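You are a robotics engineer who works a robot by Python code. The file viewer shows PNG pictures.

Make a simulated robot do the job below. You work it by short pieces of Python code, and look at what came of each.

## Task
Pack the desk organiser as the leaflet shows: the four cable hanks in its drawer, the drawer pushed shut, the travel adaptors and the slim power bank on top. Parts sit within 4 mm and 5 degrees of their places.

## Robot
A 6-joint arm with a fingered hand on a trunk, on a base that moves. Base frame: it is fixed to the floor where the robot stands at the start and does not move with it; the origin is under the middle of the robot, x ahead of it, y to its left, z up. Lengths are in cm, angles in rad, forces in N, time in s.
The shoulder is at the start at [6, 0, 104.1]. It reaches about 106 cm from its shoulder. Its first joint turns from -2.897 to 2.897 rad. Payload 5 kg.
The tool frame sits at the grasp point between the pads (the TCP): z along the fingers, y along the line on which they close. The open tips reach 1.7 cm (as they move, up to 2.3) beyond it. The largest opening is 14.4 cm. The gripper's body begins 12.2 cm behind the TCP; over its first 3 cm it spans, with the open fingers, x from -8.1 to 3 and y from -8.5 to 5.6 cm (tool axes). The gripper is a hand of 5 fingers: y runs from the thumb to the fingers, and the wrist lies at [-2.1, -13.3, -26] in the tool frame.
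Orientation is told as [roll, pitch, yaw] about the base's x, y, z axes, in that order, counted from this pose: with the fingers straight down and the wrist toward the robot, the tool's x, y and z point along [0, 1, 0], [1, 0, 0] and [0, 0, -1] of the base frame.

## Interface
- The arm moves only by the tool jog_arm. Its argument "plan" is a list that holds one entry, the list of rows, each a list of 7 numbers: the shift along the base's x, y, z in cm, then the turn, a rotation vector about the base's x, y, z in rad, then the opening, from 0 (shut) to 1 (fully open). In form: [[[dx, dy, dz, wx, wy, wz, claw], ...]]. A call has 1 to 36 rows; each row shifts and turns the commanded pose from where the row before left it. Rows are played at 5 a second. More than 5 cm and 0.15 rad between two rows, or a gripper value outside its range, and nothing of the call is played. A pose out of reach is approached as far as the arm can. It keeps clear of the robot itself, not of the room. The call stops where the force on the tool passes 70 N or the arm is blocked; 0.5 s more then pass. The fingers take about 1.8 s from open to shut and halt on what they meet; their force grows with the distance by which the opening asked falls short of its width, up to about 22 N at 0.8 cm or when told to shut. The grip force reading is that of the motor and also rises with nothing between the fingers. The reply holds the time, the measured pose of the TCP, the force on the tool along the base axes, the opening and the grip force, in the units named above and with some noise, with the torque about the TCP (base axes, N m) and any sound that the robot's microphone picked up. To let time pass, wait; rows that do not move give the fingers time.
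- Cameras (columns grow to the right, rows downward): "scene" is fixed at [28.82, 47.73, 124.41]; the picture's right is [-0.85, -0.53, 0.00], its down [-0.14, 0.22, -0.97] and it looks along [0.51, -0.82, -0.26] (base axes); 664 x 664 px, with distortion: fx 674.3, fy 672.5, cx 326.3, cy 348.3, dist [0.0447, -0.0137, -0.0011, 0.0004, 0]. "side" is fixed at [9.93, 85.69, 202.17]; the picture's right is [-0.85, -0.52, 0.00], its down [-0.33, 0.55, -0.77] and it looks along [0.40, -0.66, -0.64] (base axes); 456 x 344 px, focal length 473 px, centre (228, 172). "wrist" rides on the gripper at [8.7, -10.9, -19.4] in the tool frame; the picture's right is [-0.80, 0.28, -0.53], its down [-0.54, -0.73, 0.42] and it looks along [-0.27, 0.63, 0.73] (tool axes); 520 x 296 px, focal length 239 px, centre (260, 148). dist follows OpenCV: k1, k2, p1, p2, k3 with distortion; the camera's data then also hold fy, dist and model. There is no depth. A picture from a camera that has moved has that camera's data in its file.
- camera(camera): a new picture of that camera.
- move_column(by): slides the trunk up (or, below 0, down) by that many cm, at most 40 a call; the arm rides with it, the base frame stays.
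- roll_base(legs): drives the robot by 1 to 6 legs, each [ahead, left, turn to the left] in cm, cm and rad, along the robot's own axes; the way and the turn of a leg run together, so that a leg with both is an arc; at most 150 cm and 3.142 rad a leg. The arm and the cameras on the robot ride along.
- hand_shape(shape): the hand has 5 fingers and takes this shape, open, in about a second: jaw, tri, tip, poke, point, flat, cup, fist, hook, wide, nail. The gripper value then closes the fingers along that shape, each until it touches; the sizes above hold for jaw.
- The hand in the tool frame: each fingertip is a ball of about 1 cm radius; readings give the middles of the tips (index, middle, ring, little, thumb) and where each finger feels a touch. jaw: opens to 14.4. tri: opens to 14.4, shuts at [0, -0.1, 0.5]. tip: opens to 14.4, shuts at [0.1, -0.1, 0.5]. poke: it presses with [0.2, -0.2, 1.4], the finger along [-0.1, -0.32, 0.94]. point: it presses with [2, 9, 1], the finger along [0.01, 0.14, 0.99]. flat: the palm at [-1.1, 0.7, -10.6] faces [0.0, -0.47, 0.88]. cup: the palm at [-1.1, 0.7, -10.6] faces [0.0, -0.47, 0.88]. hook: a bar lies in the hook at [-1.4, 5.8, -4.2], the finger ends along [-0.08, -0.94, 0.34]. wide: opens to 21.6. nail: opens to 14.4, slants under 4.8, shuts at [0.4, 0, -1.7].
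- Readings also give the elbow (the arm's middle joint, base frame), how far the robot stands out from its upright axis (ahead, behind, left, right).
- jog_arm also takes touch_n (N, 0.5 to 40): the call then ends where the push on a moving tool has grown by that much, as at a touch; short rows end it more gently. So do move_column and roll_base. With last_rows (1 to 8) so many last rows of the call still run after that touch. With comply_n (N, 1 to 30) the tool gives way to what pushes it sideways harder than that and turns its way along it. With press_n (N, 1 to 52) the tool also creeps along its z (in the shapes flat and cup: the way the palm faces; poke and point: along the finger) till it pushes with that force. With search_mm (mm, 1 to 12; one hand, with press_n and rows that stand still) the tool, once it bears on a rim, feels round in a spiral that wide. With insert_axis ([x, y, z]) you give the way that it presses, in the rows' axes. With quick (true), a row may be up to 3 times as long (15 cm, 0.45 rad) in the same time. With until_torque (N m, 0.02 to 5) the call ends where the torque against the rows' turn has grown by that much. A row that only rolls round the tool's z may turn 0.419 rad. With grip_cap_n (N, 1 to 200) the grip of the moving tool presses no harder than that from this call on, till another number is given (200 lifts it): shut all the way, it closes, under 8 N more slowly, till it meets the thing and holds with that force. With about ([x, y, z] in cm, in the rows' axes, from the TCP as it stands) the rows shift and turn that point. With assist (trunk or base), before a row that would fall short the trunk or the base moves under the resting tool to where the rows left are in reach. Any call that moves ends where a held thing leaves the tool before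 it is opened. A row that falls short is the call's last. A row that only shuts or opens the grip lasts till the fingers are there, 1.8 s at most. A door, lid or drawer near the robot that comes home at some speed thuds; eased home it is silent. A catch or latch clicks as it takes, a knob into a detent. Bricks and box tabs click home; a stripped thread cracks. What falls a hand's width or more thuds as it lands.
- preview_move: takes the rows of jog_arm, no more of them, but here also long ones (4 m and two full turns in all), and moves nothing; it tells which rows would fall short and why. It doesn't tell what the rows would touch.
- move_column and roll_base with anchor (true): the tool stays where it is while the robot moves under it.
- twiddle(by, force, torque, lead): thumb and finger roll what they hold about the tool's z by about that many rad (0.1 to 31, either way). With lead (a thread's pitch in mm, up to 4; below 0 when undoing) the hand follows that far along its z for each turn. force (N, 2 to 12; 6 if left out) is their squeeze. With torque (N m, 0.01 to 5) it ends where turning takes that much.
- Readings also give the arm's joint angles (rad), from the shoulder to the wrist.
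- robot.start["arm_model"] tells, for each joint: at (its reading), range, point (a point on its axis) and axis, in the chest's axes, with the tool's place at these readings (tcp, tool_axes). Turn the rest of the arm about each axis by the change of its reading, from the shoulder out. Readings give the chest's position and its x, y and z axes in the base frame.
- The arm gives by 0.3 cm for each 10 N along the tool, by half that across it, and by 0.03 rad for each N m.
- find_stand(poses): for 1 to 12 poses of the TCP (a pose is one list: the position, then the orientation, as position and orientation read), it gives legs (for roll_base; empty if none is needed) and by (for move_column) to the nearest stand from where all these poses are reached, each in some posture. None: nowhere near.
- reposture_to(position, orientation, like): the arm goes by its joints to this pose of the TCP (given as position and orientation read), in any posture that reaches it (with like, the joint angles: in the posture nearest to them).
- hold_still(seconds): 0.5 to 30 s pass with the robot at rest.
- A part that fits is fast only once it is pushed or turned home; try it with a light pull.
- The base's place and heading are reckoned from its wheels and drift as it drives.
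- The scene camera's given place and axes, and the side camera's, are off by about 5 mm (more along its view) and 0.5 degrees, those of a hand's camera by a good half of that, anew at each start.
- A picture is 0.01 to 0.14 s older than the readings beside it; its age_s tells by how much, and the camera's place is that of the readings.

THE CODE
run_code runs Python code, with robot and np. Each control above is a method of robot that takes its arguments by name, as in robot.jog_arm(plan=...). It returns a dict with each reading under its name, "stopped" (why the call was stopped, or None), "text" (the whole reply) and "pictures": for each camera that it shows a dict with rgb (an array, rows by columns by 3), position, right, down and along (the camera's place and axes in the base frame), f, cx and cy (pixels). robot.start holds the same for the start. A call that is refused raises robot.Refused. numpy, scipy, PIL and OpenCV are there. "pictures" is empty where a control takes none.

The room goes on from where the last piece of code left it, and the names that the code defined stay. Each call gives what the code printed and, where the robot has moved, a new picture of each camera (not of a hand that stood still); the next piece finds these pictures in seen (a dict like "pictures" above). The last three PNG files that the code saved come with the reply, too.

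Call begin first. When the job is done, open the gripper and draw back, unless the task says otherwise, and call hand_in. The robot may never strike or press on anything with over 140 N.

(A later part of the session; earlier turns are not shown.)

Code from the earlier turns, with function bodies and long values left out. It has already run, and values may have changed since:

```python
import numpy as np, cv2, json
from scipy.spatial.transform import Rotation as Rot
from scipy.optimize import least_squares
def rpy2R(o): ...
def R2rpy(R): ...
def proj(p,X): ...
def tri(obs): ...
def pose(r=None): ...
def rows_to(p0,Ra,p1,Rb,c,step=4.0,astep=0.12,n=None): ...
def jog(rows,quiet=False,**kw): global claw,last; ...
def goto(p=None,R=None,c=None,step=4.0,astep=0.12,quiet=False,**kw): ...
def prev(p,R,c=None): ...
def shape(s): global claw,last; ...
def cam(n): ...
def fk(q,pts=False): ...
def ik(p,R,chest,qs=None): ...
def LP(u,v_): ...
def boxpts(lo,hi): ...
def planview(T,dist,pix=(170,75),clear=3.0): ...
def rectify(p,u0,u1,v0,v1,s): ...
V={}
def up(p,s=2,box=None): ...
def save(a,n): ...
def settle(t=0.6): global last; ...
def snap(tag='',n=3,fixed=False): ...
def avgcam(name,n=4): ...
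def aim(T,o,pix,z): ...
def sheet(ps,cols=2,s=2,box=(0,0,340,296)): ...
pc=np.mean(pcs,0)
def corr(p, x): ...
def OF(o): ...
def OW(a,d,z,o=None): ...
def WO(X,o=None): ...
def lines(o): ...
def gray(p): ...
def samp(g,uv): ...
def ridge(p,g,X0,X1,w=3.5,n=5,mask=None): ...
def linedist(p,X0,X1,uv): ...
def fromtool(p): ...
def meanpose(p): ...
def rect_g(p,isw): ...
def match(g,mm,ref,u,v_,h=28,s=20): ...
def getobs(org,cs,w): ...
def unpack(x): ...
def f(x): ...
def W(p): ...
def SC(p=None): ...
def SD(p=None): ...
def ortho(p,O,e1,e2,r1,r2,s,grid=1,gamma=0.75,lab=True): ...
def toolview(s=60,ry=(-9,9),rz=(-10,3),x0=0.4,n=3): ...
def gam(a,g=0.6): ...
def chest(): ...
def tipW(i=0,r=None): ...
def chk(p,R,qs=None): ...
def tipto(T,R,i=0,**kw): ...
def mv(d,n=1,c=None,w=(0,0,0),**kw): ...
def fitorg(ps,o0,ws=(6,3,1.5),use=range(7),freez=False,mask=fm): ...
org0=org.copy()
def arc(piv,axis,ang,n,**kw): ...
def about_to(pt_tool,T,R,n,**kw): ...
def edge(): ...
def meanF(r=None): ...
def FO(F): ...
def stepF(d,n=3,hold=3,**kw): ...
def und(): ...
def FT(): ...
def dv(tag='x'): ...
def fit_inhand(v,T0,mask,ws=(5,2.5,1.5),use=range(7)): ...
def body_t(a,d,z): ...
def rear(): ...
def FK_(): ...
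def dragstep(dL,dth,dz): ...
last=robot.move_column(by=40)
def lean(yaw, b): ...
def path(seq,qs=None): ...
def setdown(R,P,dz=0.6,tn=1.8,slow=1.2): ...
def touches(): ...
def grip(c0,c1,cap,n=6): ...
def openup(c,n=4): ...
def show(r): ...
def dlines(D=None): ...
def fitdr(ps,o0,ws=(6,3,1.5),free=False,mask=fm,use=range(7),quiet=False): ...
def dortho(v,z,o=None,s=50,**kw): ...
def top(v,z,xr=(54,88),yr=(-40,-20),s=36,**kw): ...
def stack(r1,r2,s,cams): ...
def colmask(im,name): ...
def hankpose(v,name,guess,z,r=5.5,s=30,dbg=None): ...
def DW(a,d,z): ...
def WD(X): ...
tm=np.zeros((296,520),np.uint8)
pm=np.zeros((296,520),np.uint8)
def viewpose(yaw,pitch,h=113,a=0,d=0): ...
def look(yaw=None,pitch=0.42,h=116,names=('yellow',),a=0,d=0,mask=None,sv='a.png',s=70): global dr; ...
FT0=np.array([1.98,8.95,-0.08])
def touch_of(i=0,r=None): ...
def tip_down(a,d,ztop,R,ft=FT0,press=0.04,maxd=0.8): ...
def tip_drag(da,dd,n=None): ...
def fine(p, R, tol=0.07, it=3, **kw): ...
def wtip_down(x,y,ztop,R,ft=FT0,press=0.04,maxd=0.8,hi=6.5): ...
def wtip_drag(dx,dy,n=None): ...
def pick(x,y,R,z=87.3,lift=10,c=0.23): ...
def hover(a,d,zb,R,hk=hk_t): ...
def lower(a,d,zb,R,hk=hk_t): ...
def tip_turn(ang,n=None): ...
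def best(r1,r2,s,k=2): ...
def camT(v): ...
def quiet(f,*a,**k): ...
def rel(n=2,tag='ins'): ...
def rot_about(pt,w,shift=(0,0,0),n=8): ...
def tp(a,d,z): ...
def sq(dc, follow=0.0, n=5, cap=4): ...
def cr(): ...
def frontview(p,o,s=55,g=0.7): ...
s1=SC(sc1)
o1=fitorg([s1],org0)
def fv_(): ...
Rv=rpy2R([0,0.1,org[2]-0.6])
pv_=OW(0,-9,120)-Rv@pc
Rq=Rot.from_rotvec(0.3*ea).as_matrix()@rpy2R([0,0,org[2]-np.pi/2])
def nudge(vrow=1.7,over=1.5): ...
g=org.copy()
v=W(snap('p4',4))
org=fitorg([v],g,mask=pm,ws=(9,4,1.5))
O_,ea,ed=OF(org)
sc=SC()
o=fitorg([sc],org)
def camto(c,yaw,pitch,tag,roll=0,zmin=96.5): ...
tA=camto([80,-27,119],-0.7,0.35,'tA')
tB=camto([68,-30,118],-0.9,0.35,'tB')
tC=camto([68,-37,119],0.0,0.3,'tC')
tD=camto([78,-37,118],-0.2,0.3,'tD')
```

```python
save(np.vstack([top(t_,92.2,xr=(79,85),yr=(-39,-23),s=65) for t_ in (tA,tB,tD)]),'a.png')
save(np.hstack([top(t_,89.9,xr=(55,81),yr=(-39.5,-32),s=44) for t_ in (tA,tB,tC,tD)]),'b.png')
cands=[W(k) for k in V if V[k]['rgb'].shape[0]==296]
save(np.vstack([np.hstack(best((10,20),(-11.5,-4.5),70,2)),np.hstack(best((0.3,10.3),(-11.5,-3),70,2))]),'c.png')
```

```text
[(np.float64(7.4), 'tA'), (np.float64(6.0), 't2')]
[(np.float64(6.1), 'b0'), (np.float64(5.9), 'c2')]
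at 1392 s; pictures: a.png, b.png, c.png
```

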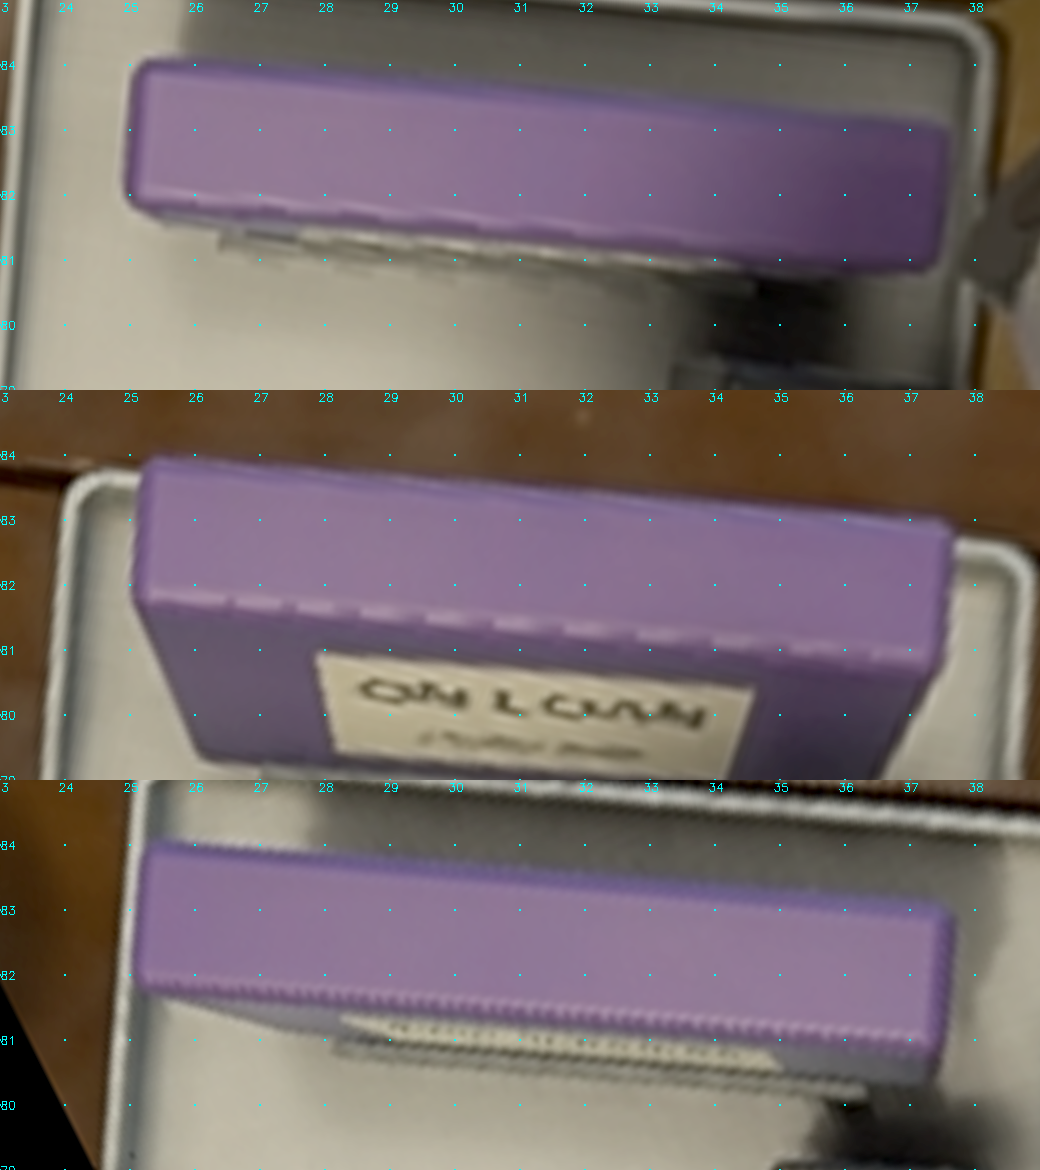

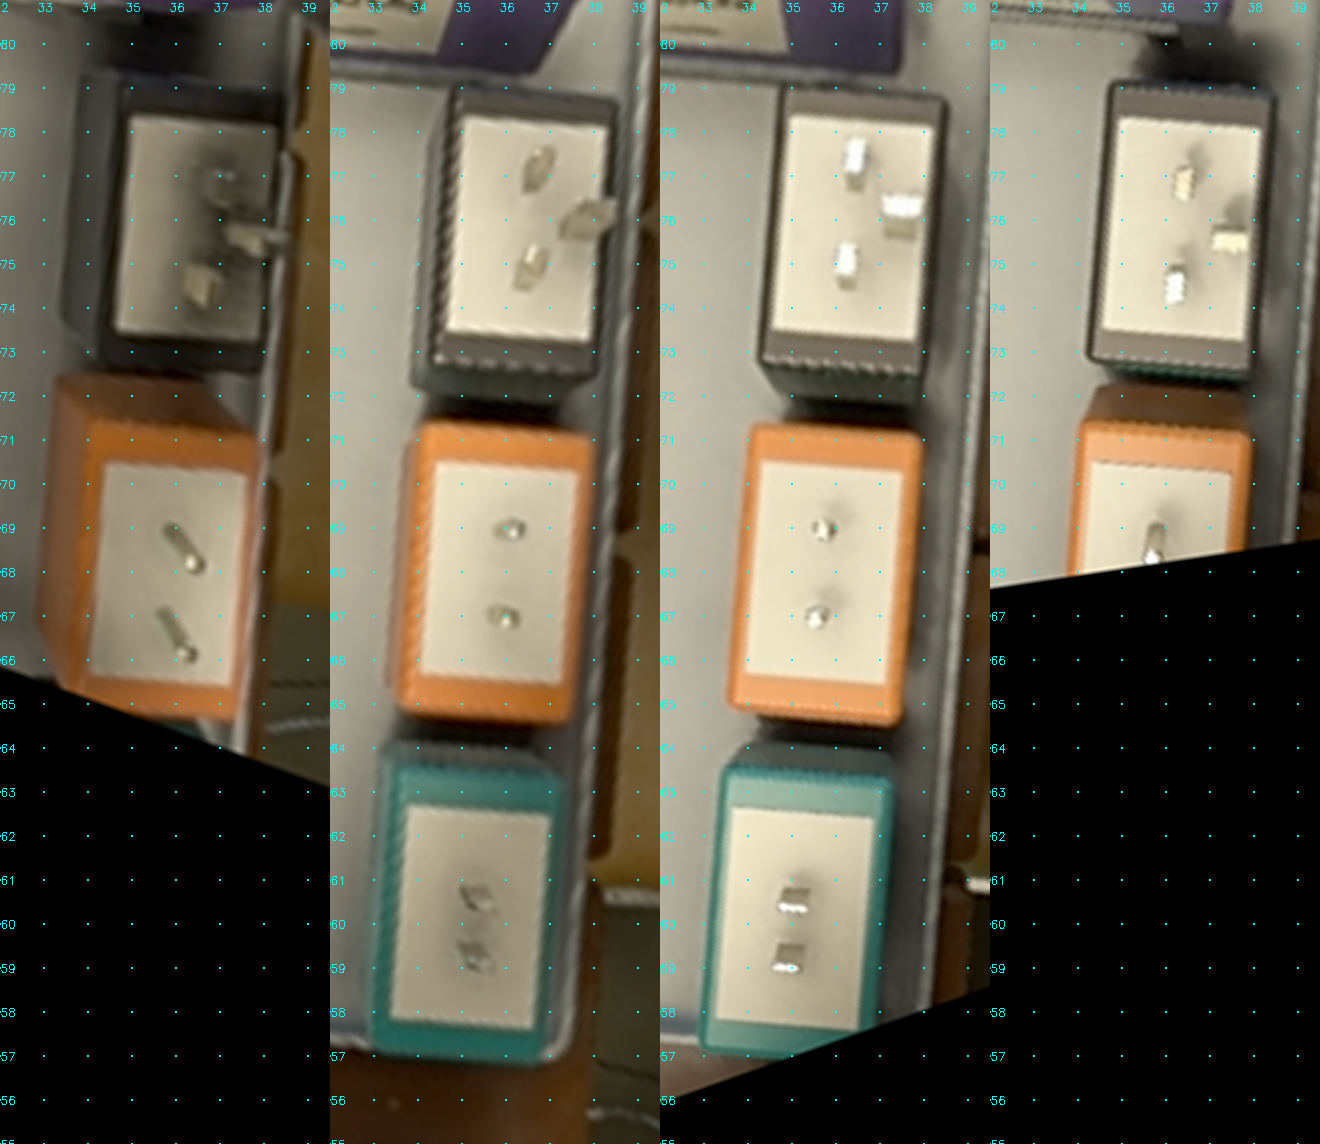

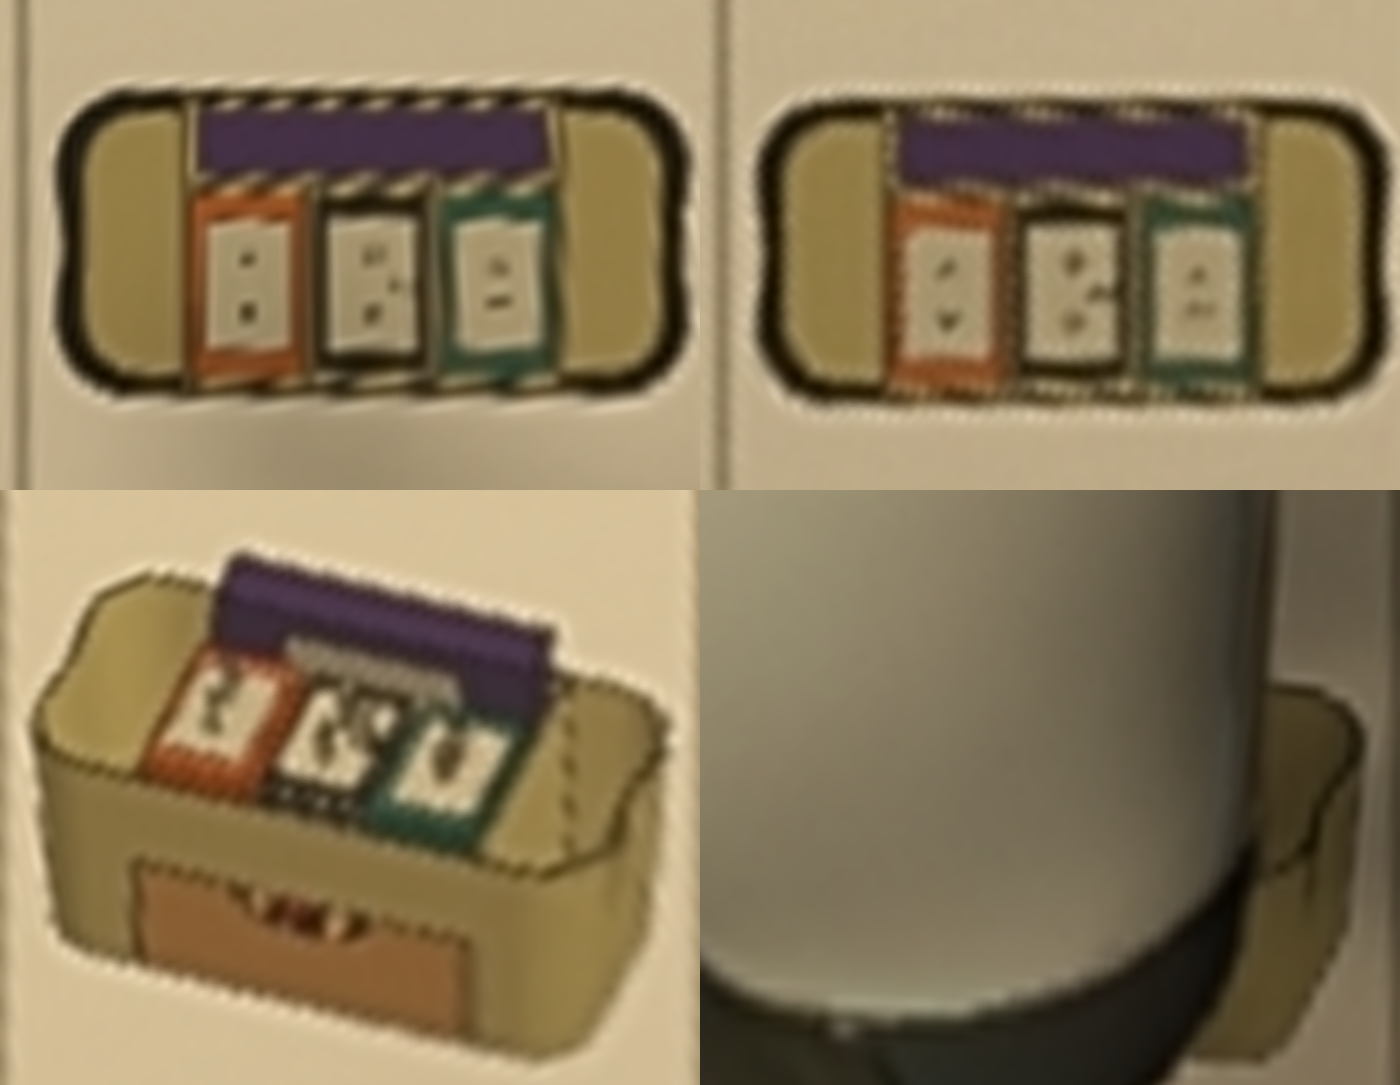

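```python
Rk=rpy2R([0,0,-0.077]); PB=np.array([82.47,-31.3,92.1])
goto([80,-32,104],Rk,step=3,quiet=True); shape('tri'); openup(0.28,8); print(last['fingertips'])
goto(PB+[0,0,4.5],Rk,step=2,quiet=True); print(fine(PB+[0,0,3],Rk))
v=W(snap('pb0',4)); print([tipW(i).round(2) for i in range(5)])
save(top(v,92.1,xr=(77,87),yr=(-39,-23),s=60),'a.png')
```

```text
t 1394.7 pos [80.01, -32.05, 104.09] ori [-0.003, 0.005, -0.081] F [-0.3, -0.5, -0.2] w 13.33 gf 0.0 stop 
[[1.24, 8.09, 0.57], [-1.22, 7.17, 0.66], [-3.49, -1.19, -8.15], [-5.21, -1.2, -8.88], [0.27, -7.76, 0.39]]
[] 3.9 0.0
[[1.2, 2.94, 0.56], [-1.22, 3.02, 0.57], [-3.5, -0.99, -7.95], [-5.14, -1.22, -8.74], [-0.02, -3.09, 0.45]]
[ 0.01 -0.04  0.  ]
[array([ 85.48, -30.36,  94.56]), array([ 85.38, -32.78,  94.55]), array([ 81.22, -34.74, 103.08]), array([ 80.88, -36.35, 103.88]), array([ 79.38, -31.14,  94.67])]
at 1406 s; pictures: scene, wrist, side, a.png
```

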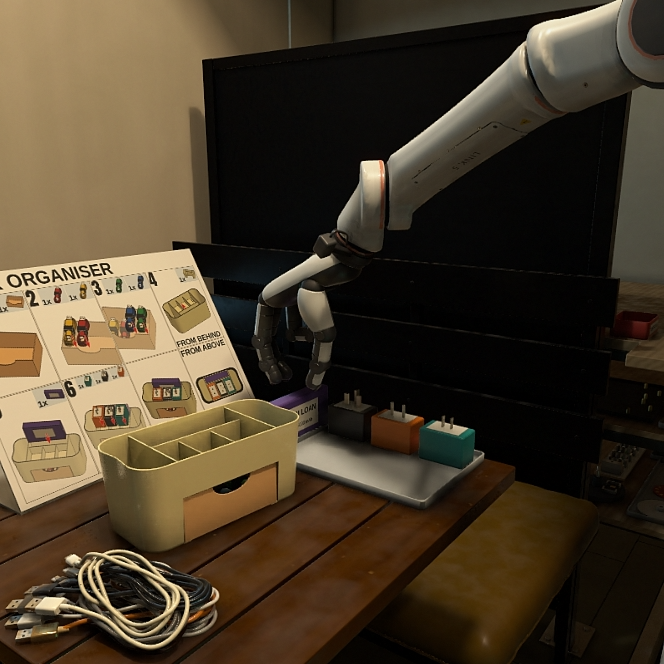

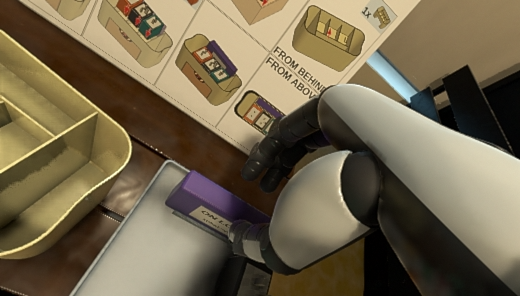

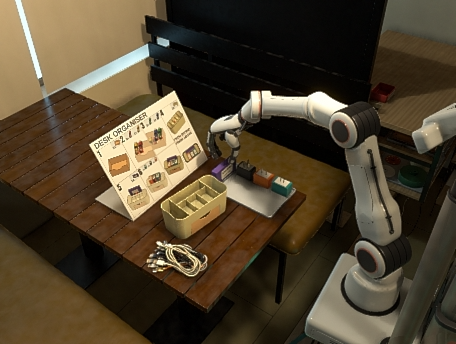

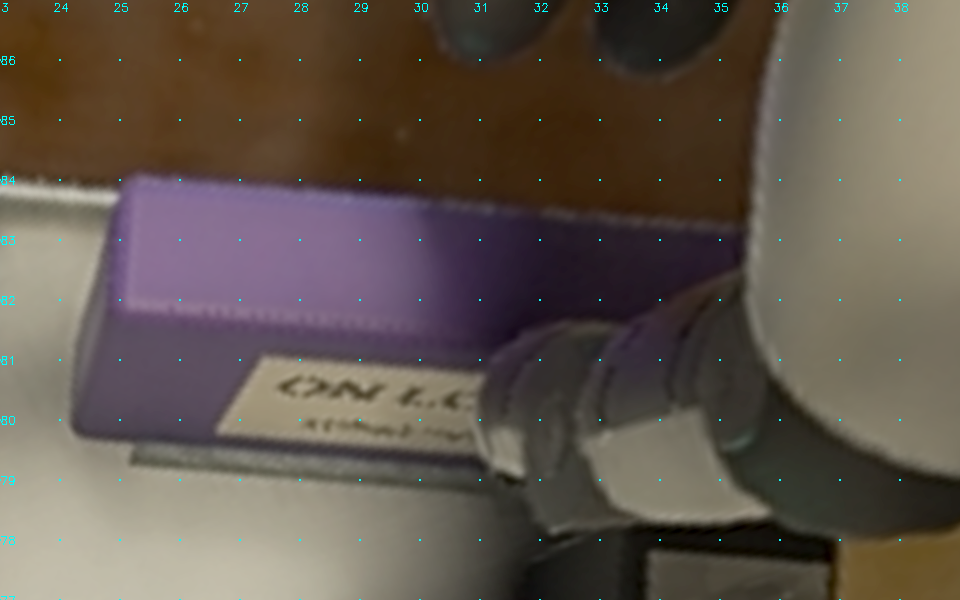

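```python
Pk=np.array([82.52,-31.3,91.87])
r=goto(Pk+[0,0,0.15],Rk,step=0.5,quiet=True,touch_n=3); settle(0.6); touches()
assert not any(touch_of(i) for i in range(5))
print(fine(Pk,Rk,tol=0.08,it=2)); va=W(snap('pb1',3))
grip(0.2,0.05,6,n=8); grip(None,0.0,14,n=4); print(meanF(),last['fingertips'])
vb=W(snap('pb2',3))
mv([0,0,0.6],5,quiet=True); settle(0.8); print(meanF()); mv([0,0,2.4],6,quiet=True); settle(0.8); touches(); print(meanF())
vc=W(snap('pb3',3))
save(np.hstack([up(v_['rgb'][130:296,130:300],3) for v_ in (va,vb,vc)]),'a.png')
```

```text
[] 3.9 0.0
[ 0.08 -0.01  0.08]
['touch: [[1.18, 1.2, 0.45], [-1.19, 1.18, 0.48], -, -, [0.07, -1.31, 0.36]]'] 2.23 5.9
['touch: [[1.2, 1.18, 0.53], [-1.29, 1.17, 0.45], -, -, [0.02, -1.25, 0.32]]'] 2.27 13.7
[-0.13  0.7   0.13] [[1.26, 2.0, 0.5], [-1.27, 1.98, 0.45], [-3.6, -0.63, -9.3], [-5.27, -0.78, -9.96], [-0.05, -2.08, 0.43]]
[-0.19 -0.03 -3.04]
['touch: [[1.25, 1.2, 0.54], [-1.15, 1.19, 0.41], -, -, [-0.03, -1.24, 0.45]]'] 2.19 14.1
[-0.01  0.24 -2.56]
at 1423 s; pictures: scene, wrist, side, a.png
```

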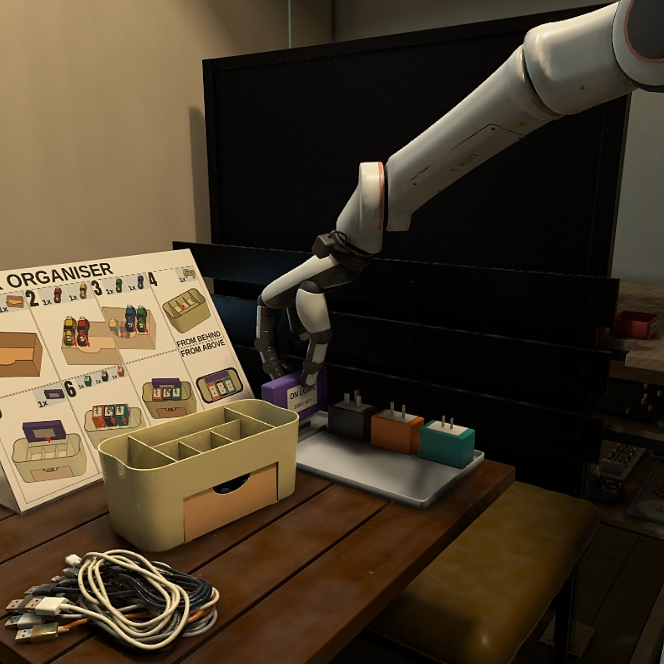

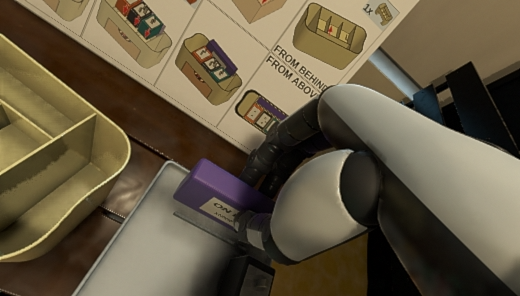

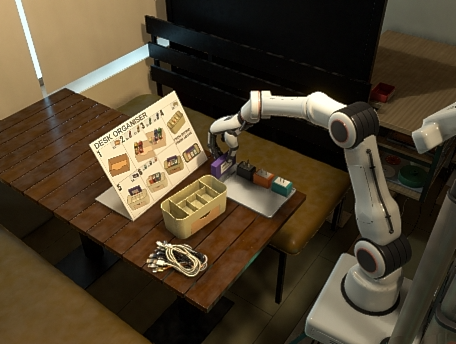

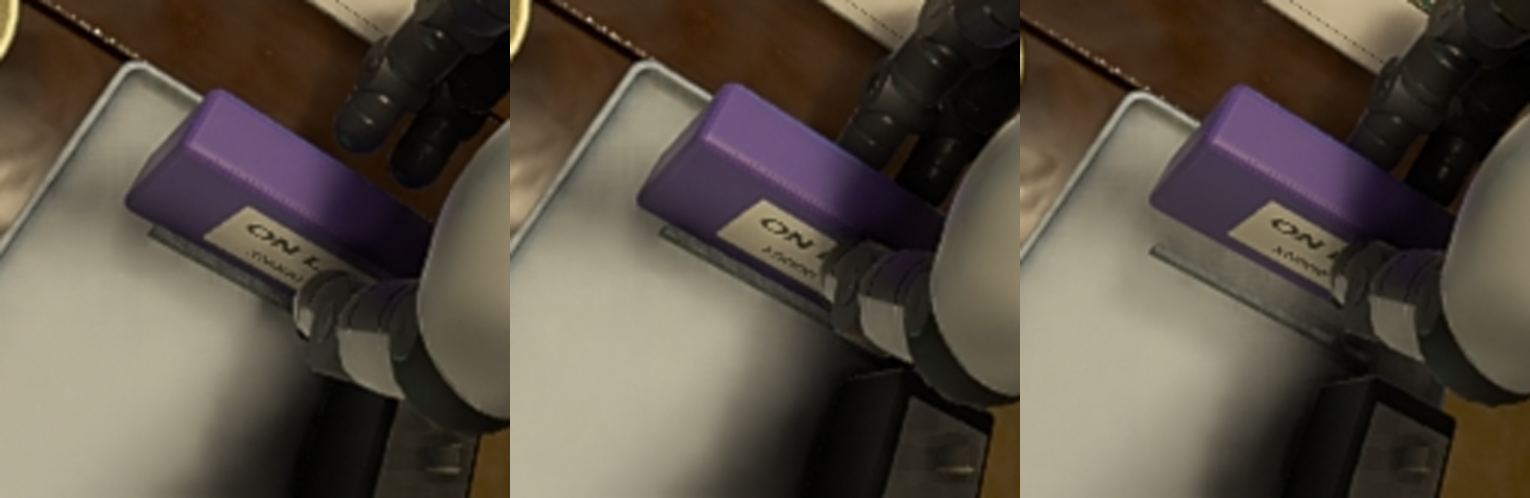

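```python
from scipy.spatial import ConvexHull
def rbox(L,Wd,H,r):  # axes: a (L), d (Wd), z (H, 0=top)
    dirs=np.array([[np.cos(e)*np.cos(t),np.cos(e)*np.sin(t),np.sin(e)] for e in np.linspace(0,np.pi/2,4) for t in np.linspace(0,np.pi/2,4)])
    P=[]
    for sx in (-1,1):
        for sy in (-1,1):
            for sz in (-1,1):
                s_=np.array([sx,sy,sz]); P.append(s_*(np.array([L,Wd,H])/2-r)+r*dirs*s_-[0,0,H/2])
    return np.vstack(P)
def ness(rgb,name):
    f=rgb.astype(float); R_,G_,B_=f[...,0],f[...,1],f[...,2]
    if name=='purple': return (B_-G_)/(B_+G_+20)>0.045
    if name=='orange': return ((R_-B_)/(R_+B_+20)>0.42)&(R_>1.5*G_)&(R_>60)
    if name=='teal': return (G_-R_)/(G_+R_+20)>0.08
def silpts(v,name,roi):
    m=ness(cv2.resize(v['rgb'],None,fx=4,fy=4,interpolation=cv2.INTER_CUBIC),name).astype(np.uint8)
    x0,x1,y0,y1=roi; mm=np.zeros_like(m); mm[y0*4:y1*4,x0*4:x1*4]=m[y0*4:y1*4,x0*4:x1*4]
    mm=cv2.morphologyEx(mm,cv2.MORPH_OPEN,np.ones((5,5)))
    c=max(cv2.findContours(mm,0,1)[0],key=len)[:,0,:]; return (c[::3]+0.5)/4
def hulld(v,X,u):
    eq=ConvexHull(proj(v,X)).equations; return (u@eq[:,:2].T+eq[:,2]).max(1)
def fitsil(v,M,R0_,t0_,u,sr=0.04,st=0.3,show_=True):
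    def X(x): return (Rot.from_rotvec(x[:3]).as_matrix()@R0_@M.T).T+t0_+x[3:]
    x=np.zeros(6)
    for th in (4,2,1.2):
        uu=u[abs(hulld(v,X(x),u))<th]
        r=least_squares(lambda x:np.r_[hulld(v,X(x),uu)/0.7,x[:3]/sr,x[3:]/st],x,loss='soft_l1'); x=r.x
    if show_: print('rot',x[:3],'shift',x[3:],len(uu),np.std(r.fun[:-6]*0.7).round(2))
    return Rot.from_rotvec(x[:3]).as_matrix()@R0_,t0_+x[3:],X(x),uu
def Ryaw(y): return np.array([[np.sin(y),-np.cos(y),0],[np.cos(y),np.sin(y),0],[0,0,1]]).T
MPB=rbox(12.5,2.25,6.68,0.2)
def drawfit(v,X,uu,roi,k=5):
    im=up(v['rgb'],k).copy(); p_=proj(v,X); h=ConvexHull(p_); cv2.polylines(im,[(p_[h.vertices]*k).astype(np.int32)],True,(0,255,0),1)
    for q_ in uu: im[int(q_[1]*k),int(q_[0]*k)]=(255,255,0)
    return im[roi[2]*k:roi[3]*k,roi[0]*k:roi[1]*k]
roi=(160,290,145,250); ims=[]; res={}
for nm,v_,dz in (('a',va,0),('b',vb,0),('c',vc,3.0)):
    u=silpts(v_,'purple',roi); Rr_,t_,X_,uu=fitsil(v_,MPB,Ryaw(-0.077),PB+[0,0,dz],u); ims.append(drawfit(v_,X_,uu,roi,4)); res[nm]=(Rr_,t_)
save(np.hstack(ims),'a.png')
```

```text
rot [-0.047  0.024 -0.055] shift [0.041 0.244 0.025] 192 0.53
rot [-0.05   0.063 -0.027] shift [0.359 0.223 0.214] 215 0.41
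rot [-0.055  0.039 -0.018] shift [0.324 0.202 0.232] 233 0.51
at 1423 s; pictures: a.png
```

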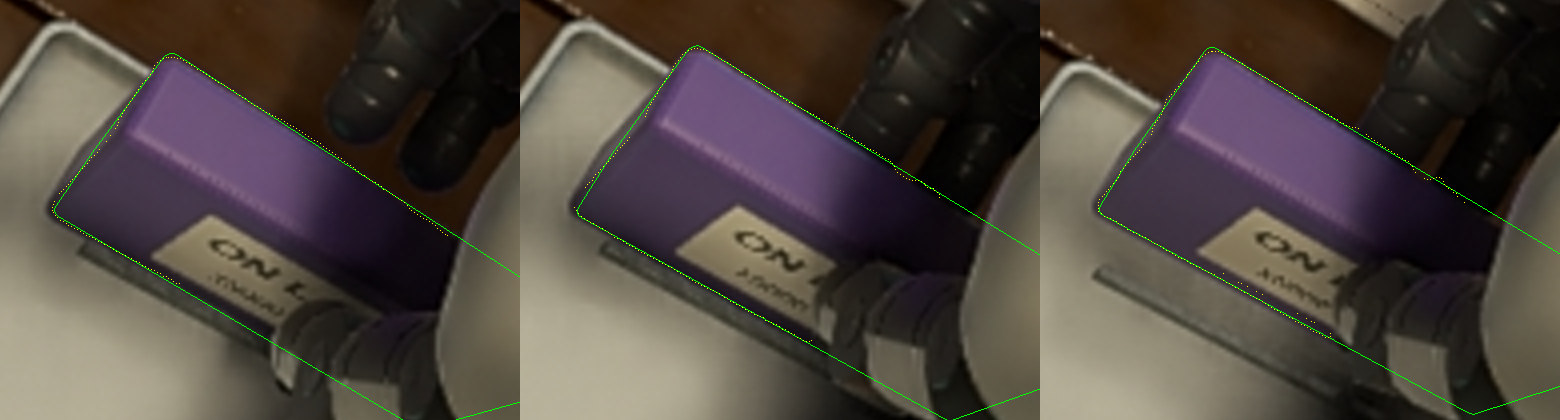

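```python
Pb,Rb_=vb['pose']; print(Pb,R2rpy(Rb_))
htop=92.1-Pb[2]; hbot=85.42-Pb[2]
Rg=rpy2R([0,0,org[2]])
def pbT(a,d,zb): return OW(a,d,zb-hbot)
goto([*pose()[0][:2],103.5],Rk,step=1.5,quiet=True)
goto(pbT(0,3.7,96.8),Rg,step=2,quiet=True); print(fine(pbT(0,3.65,95.4),Rg)); touches()
v=W(snap('pb4',4)); o=fitorg([v],org,mask=tm,freez=True); zc=pose()[0][2]
O2,a2,d2=OF(o)
A=ortho(v,O2+[0,0,zc+htop],a2,d2,(-8,3),(1,6),70,grid=0.5,lab=False); B=ortho(v,O2+[0,0,zc+hbot+0.1],a2,d2,(-8,3),(1,6),70,grid=0.5,lab=False)
O3,a3,d3=OF([82.47,-31.3,-0.077]); O3=O3-d3*3.7
A0=ortho(va,O3+[0,0,92.1],a3,d3,(-8,3),(1,6),70,grid=0.5,lab=False); B0=ortho(va,O3+[0,0,85.52],a3,d3,(-8,3),(1,6),70,grid=0.5,lab=False)
save(np.vstack([np.hstack([A0,B0]),np.hstack([A,B])]),'a.png'); print(WO(pose()[0],o))
```

```text
[ 82.59 -31.3   91.93] [-0.002 -0.002 -0.077]
fine: load [ 0.01 -0.26 -2.81]
[0.036 0.003 1.37 ]
['touch: [[1.17, 1.25, 0.5], [-1.16, 1.36, 0.37], -, -, [0.0, -1.21, 0.44]]'] 2.24 14.1
org [79.731 -8.056 -0.233 94.842] n 14 med 0.04
[  0.144   3.867 103.28 ]
at 1429 s; pictures: scene, wrist, side, a.png
```

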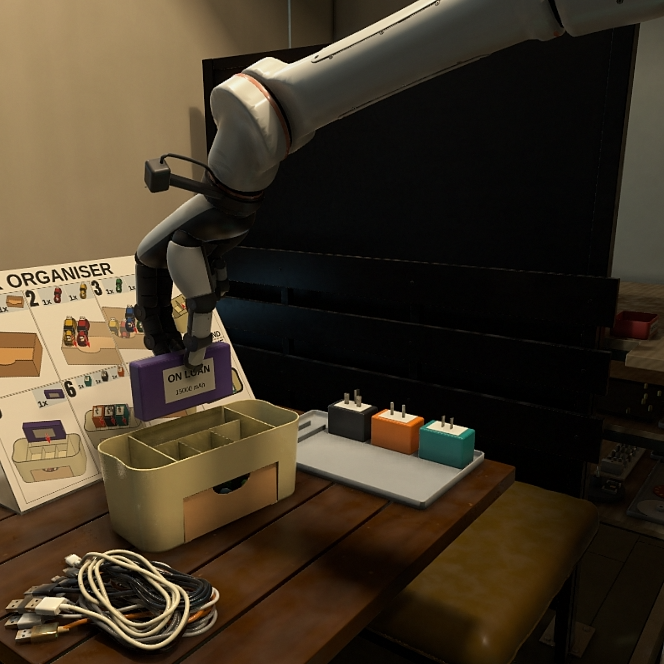

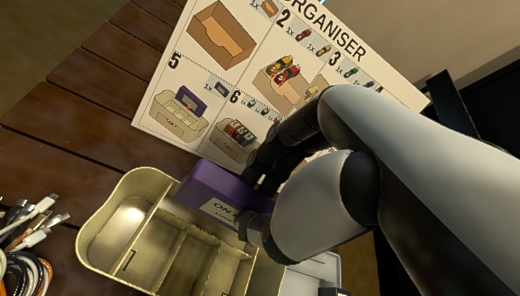

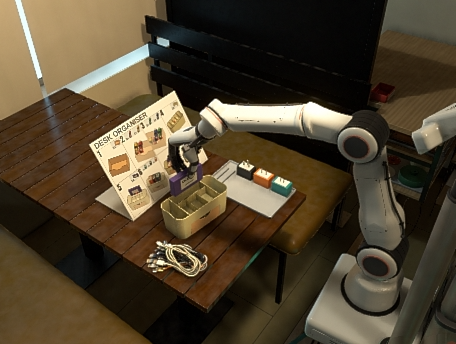

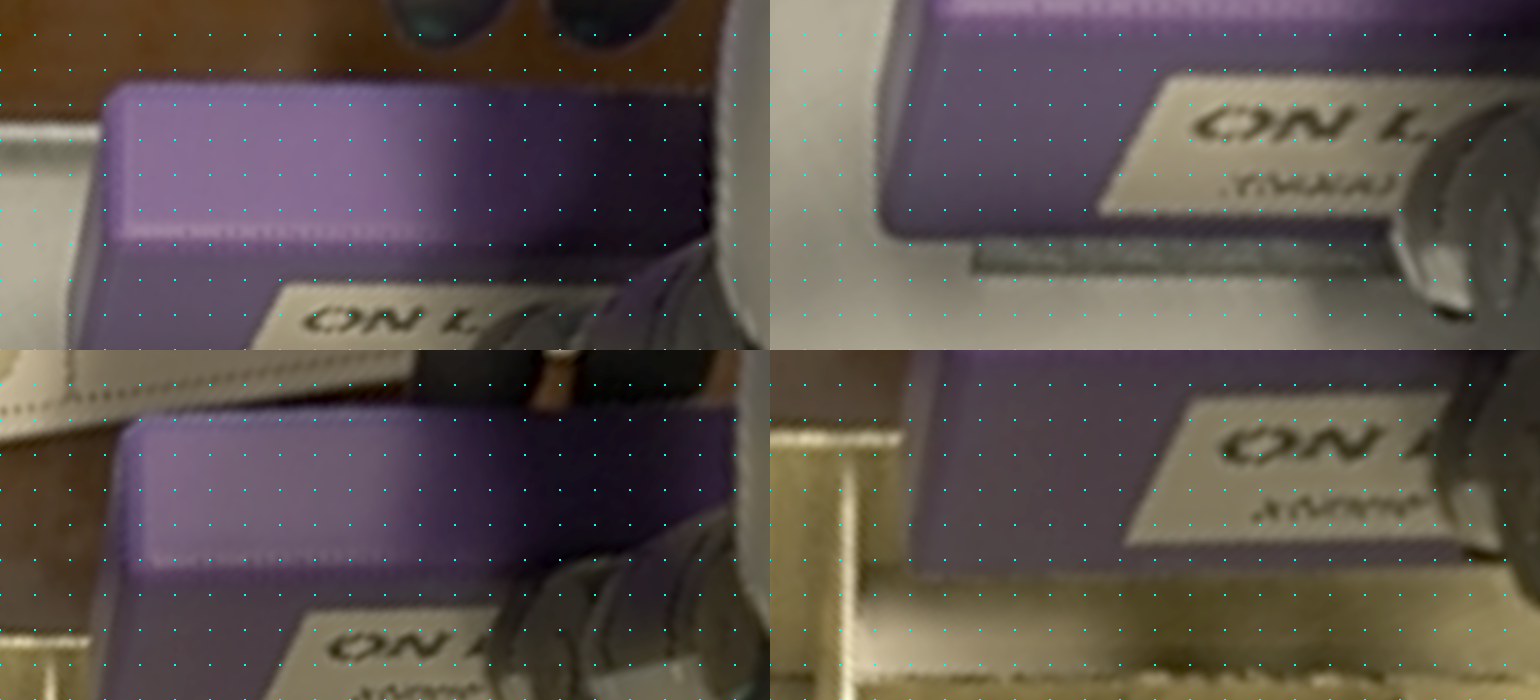

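```python
org=o.copy(); org[[3,7,9]]=org0[[3,7,9]]; O_,ea,ed=OF(org)
def pbcheck(tag):
    v=W(snap(tag,4)); o=fitorg([v],org,mask=tm,freez=True); zc=pose()[0][2]+ (o[3]-org[3])*0
    O2,a2,d2=OF(o)
    A=ortho(v,O2+[0,0,zc+htop],a2,d2,(-8,3),(1,6),70,grid=0.5,lab=False); B=ortho(v,O2+[0,0,zc+hbot+0.1],a2,d2,(-8,3),(1,6),70,grid=0.5,lab=False)
    save(np.vstack([np.hstack([A0,B0]),np.hstack([A,B])]),'a.png'); print(WO(pose()[0],o),meanF()); return v,o
mv(-0.35*ea-0.33*ed+[0,0,-1.5],6,w=(0,0,-0.015),quiet=True); settle(0.8)
v,o=pbcheck('pb5')
```

```text
org [122.414 -18.245  -0.247  94.686] n 12 med 0.17
[  0.234 -40.225 101.85 ] [ 0.16 -0.39 -2.81]
at 1432 s; pictures: scene, wrist, side, a.png
```

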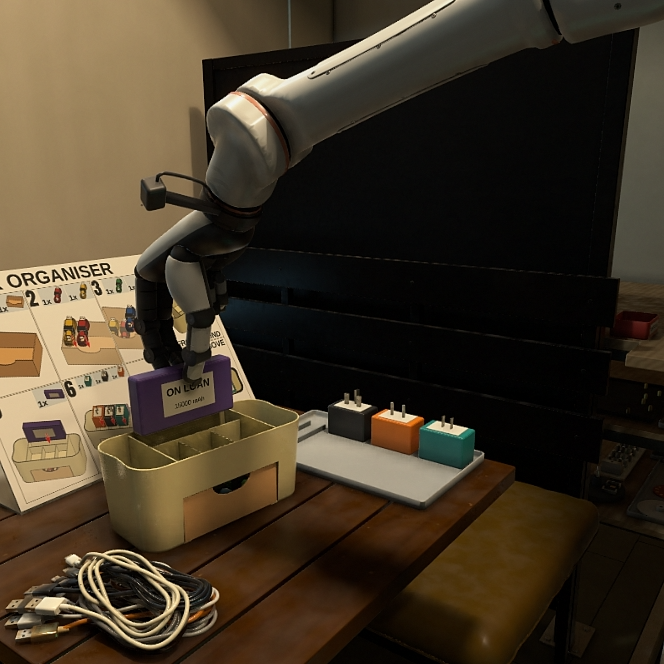

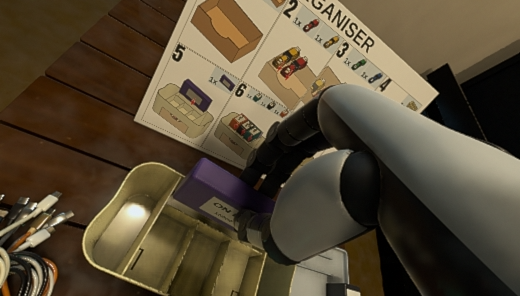

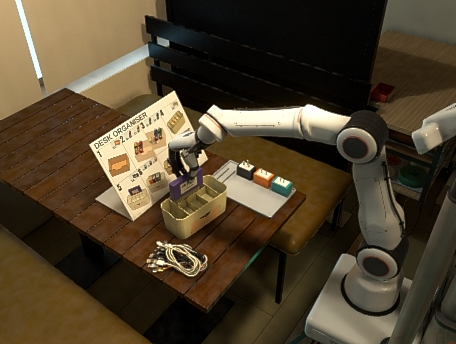

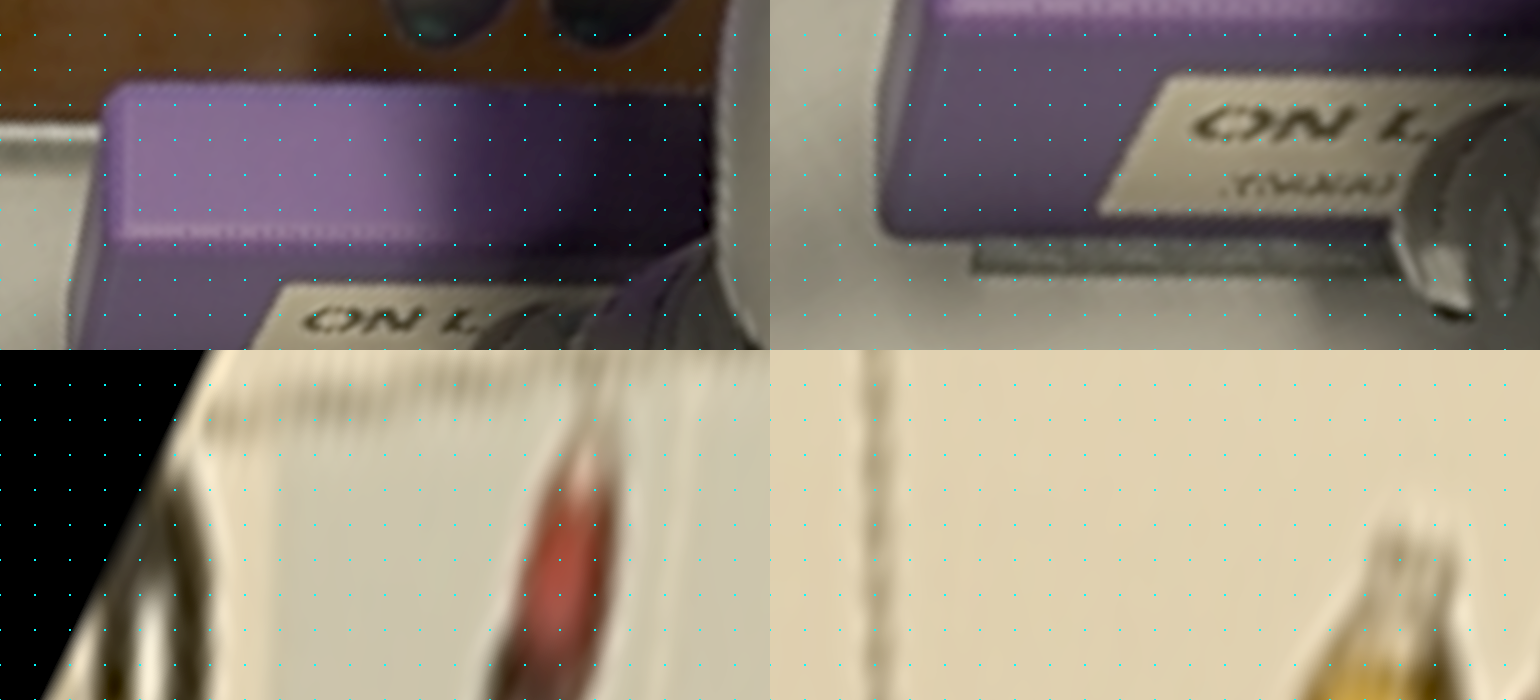

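```python
def overlay(v,segs,roi,k=4,g=0.7):
    im=up(v['rgb'],k); im=(255*(im/255.)**g).astype(np.uint8).copy()
    for (p_,q_,col) in segs:
        uv=proj(v,np.linspace(p_,q_,14))*k
        for u in uv:
            if 0<=u[0]<im.shape[1]-1 and 0<=u[1]<im.shape[0]-1: im[int(u[1]):int(u[1])+2,int(u[0]):int(u[0])+2]=col
    return im[roi[2]*k:roi[3]*k,roi[0]*k:roi[1]*k]
def boxsegs(o,a,d,L,Wd,z0,z1,col=(0,255,0)):
    c=[(a-L/2,d-Wd/2),(a+L/2,d-Wd/2),(a+L/2,d+Wd/2),(a-L/2,d+Wd/2)]; s=[]
    for i in range(4):
        for z in (z0,z1): s.append((OW(*c[i],z,o),OW(*c[(i+1)%4],z,o),col))
        s.append((OW(*c[i],z0,o),OW(*c[i],z1,o),col))
    return s
def orgsegs(o): return [(OW(*a_,o),OW(*b_,o),(255,0,0)) for a_,b_ in lines(o)]
zc=pose()[0][2]; sc=SC(); os_=fitorg([sc],org,use=(0,1,2,4,5,6)); print(WO(pose()[0]))
save(overlay(v,orgsegs(org)+boxsegs(org,0,3.7,12.5,2.25,zc+hbot,zc+htop),(80,300,140,296),5),'a.png')
save(overlay(sc,orgsegs(os_)+boxsegs(os_,0,3.7,12.5,2.25,zc+hbot,zc+htop),(95,305,345,485),5),'b.png')
```

```text
org [79.771 -8.017 -0.233 94.875] n 26 med 0.11
[ -0.258   3.658 101.85 ]
at 1432 s; pictures: a.png, b.png
```

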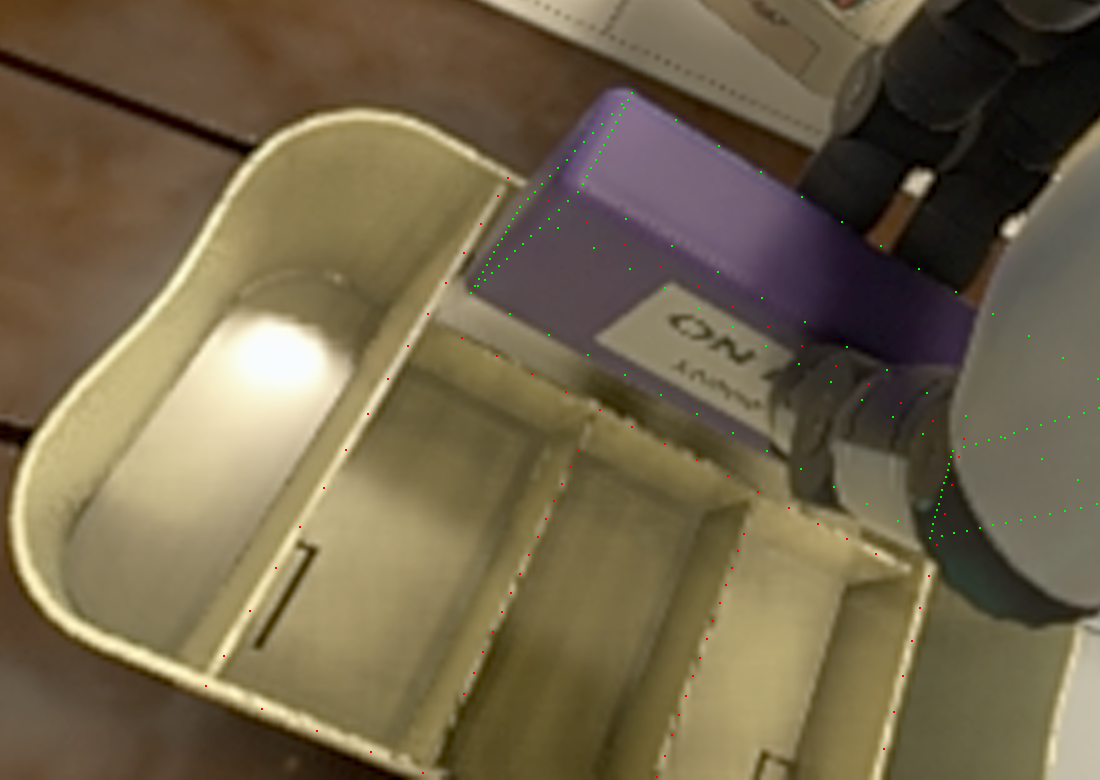

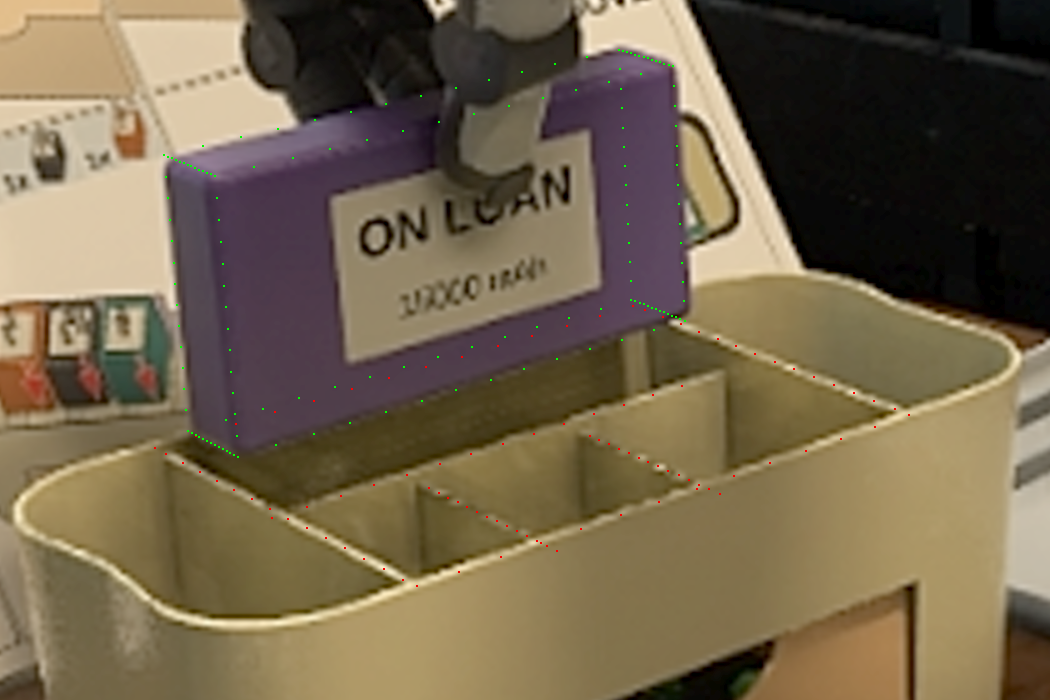

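```python
r=mv([0,0,-2.0],10,quiet=True,touch_n=2.2); settle(0.8); print(WO(pose()[0]),meanF(),r['stopped'])
assert meanF()[2]<-1.8
r=mv([0,0,-2.2],10,quiet=True,touch_n=2.2); settle(0.8); print(WO(pose()[0]),pose()[0][2]+hbot,meanF(),r['stopped']); touches()
for i in range(12):
    if meanF()[2]>-1.2: break
    mv([0,0,-0.08],1,quiet=True); settle(0.8); print(round(pose()[0][2]+hbot,2),meanF())
touches(); print(WO(pose()[0]))
zc=pose()[0][2]; sc=SC(); v=W(snap('pb6',3))
save(overlay(v,orgsegs(org)+boxsegs(org,0,3.7,12.5,2.25,zc+hbot,zc+htop),(60,300,140,296),5),'a.png')
save(overlay(sc,orgsegs(os_)+boxsegs(os_,0,3.7,12.5,2.25,zc+hbot,zc+htop),(95,305,365,505),5),'b.png')
```

```text
[-0.21  3.67 99.91] [ 0.31 -0.26 -2.91] None
[-0.147  3.623 97.68 ] 91.17 [ 0.07 -0.02 -3.03] None
['touch: [[1.26, 1.25, 0.41], [-1.32, 1.23, 0.42], -, -, [-0.01, -1.16, 0.33]]'] 2.24 13.7
91.07 [ 0.2 -0.3 -2.8]
91.04 [ 0.5  -0.04 -3.12]
90.87 [ 0.22 -0.06 -2.61]
90.73 [ 0.14 -0.28 -2.67]
90.71 [-0.51 -0.35 -1.02]
['touch: [[1.21, 1.27, 0.45], [-1.38, 1.29, 0.41], -, -, [-0.03, -1.27, 0.41]]'] 2.23 14.1
[-0.218  3.576 97.22 ]
at 1445 s; pictures: scene, wrist, side, a.png, b.png
```

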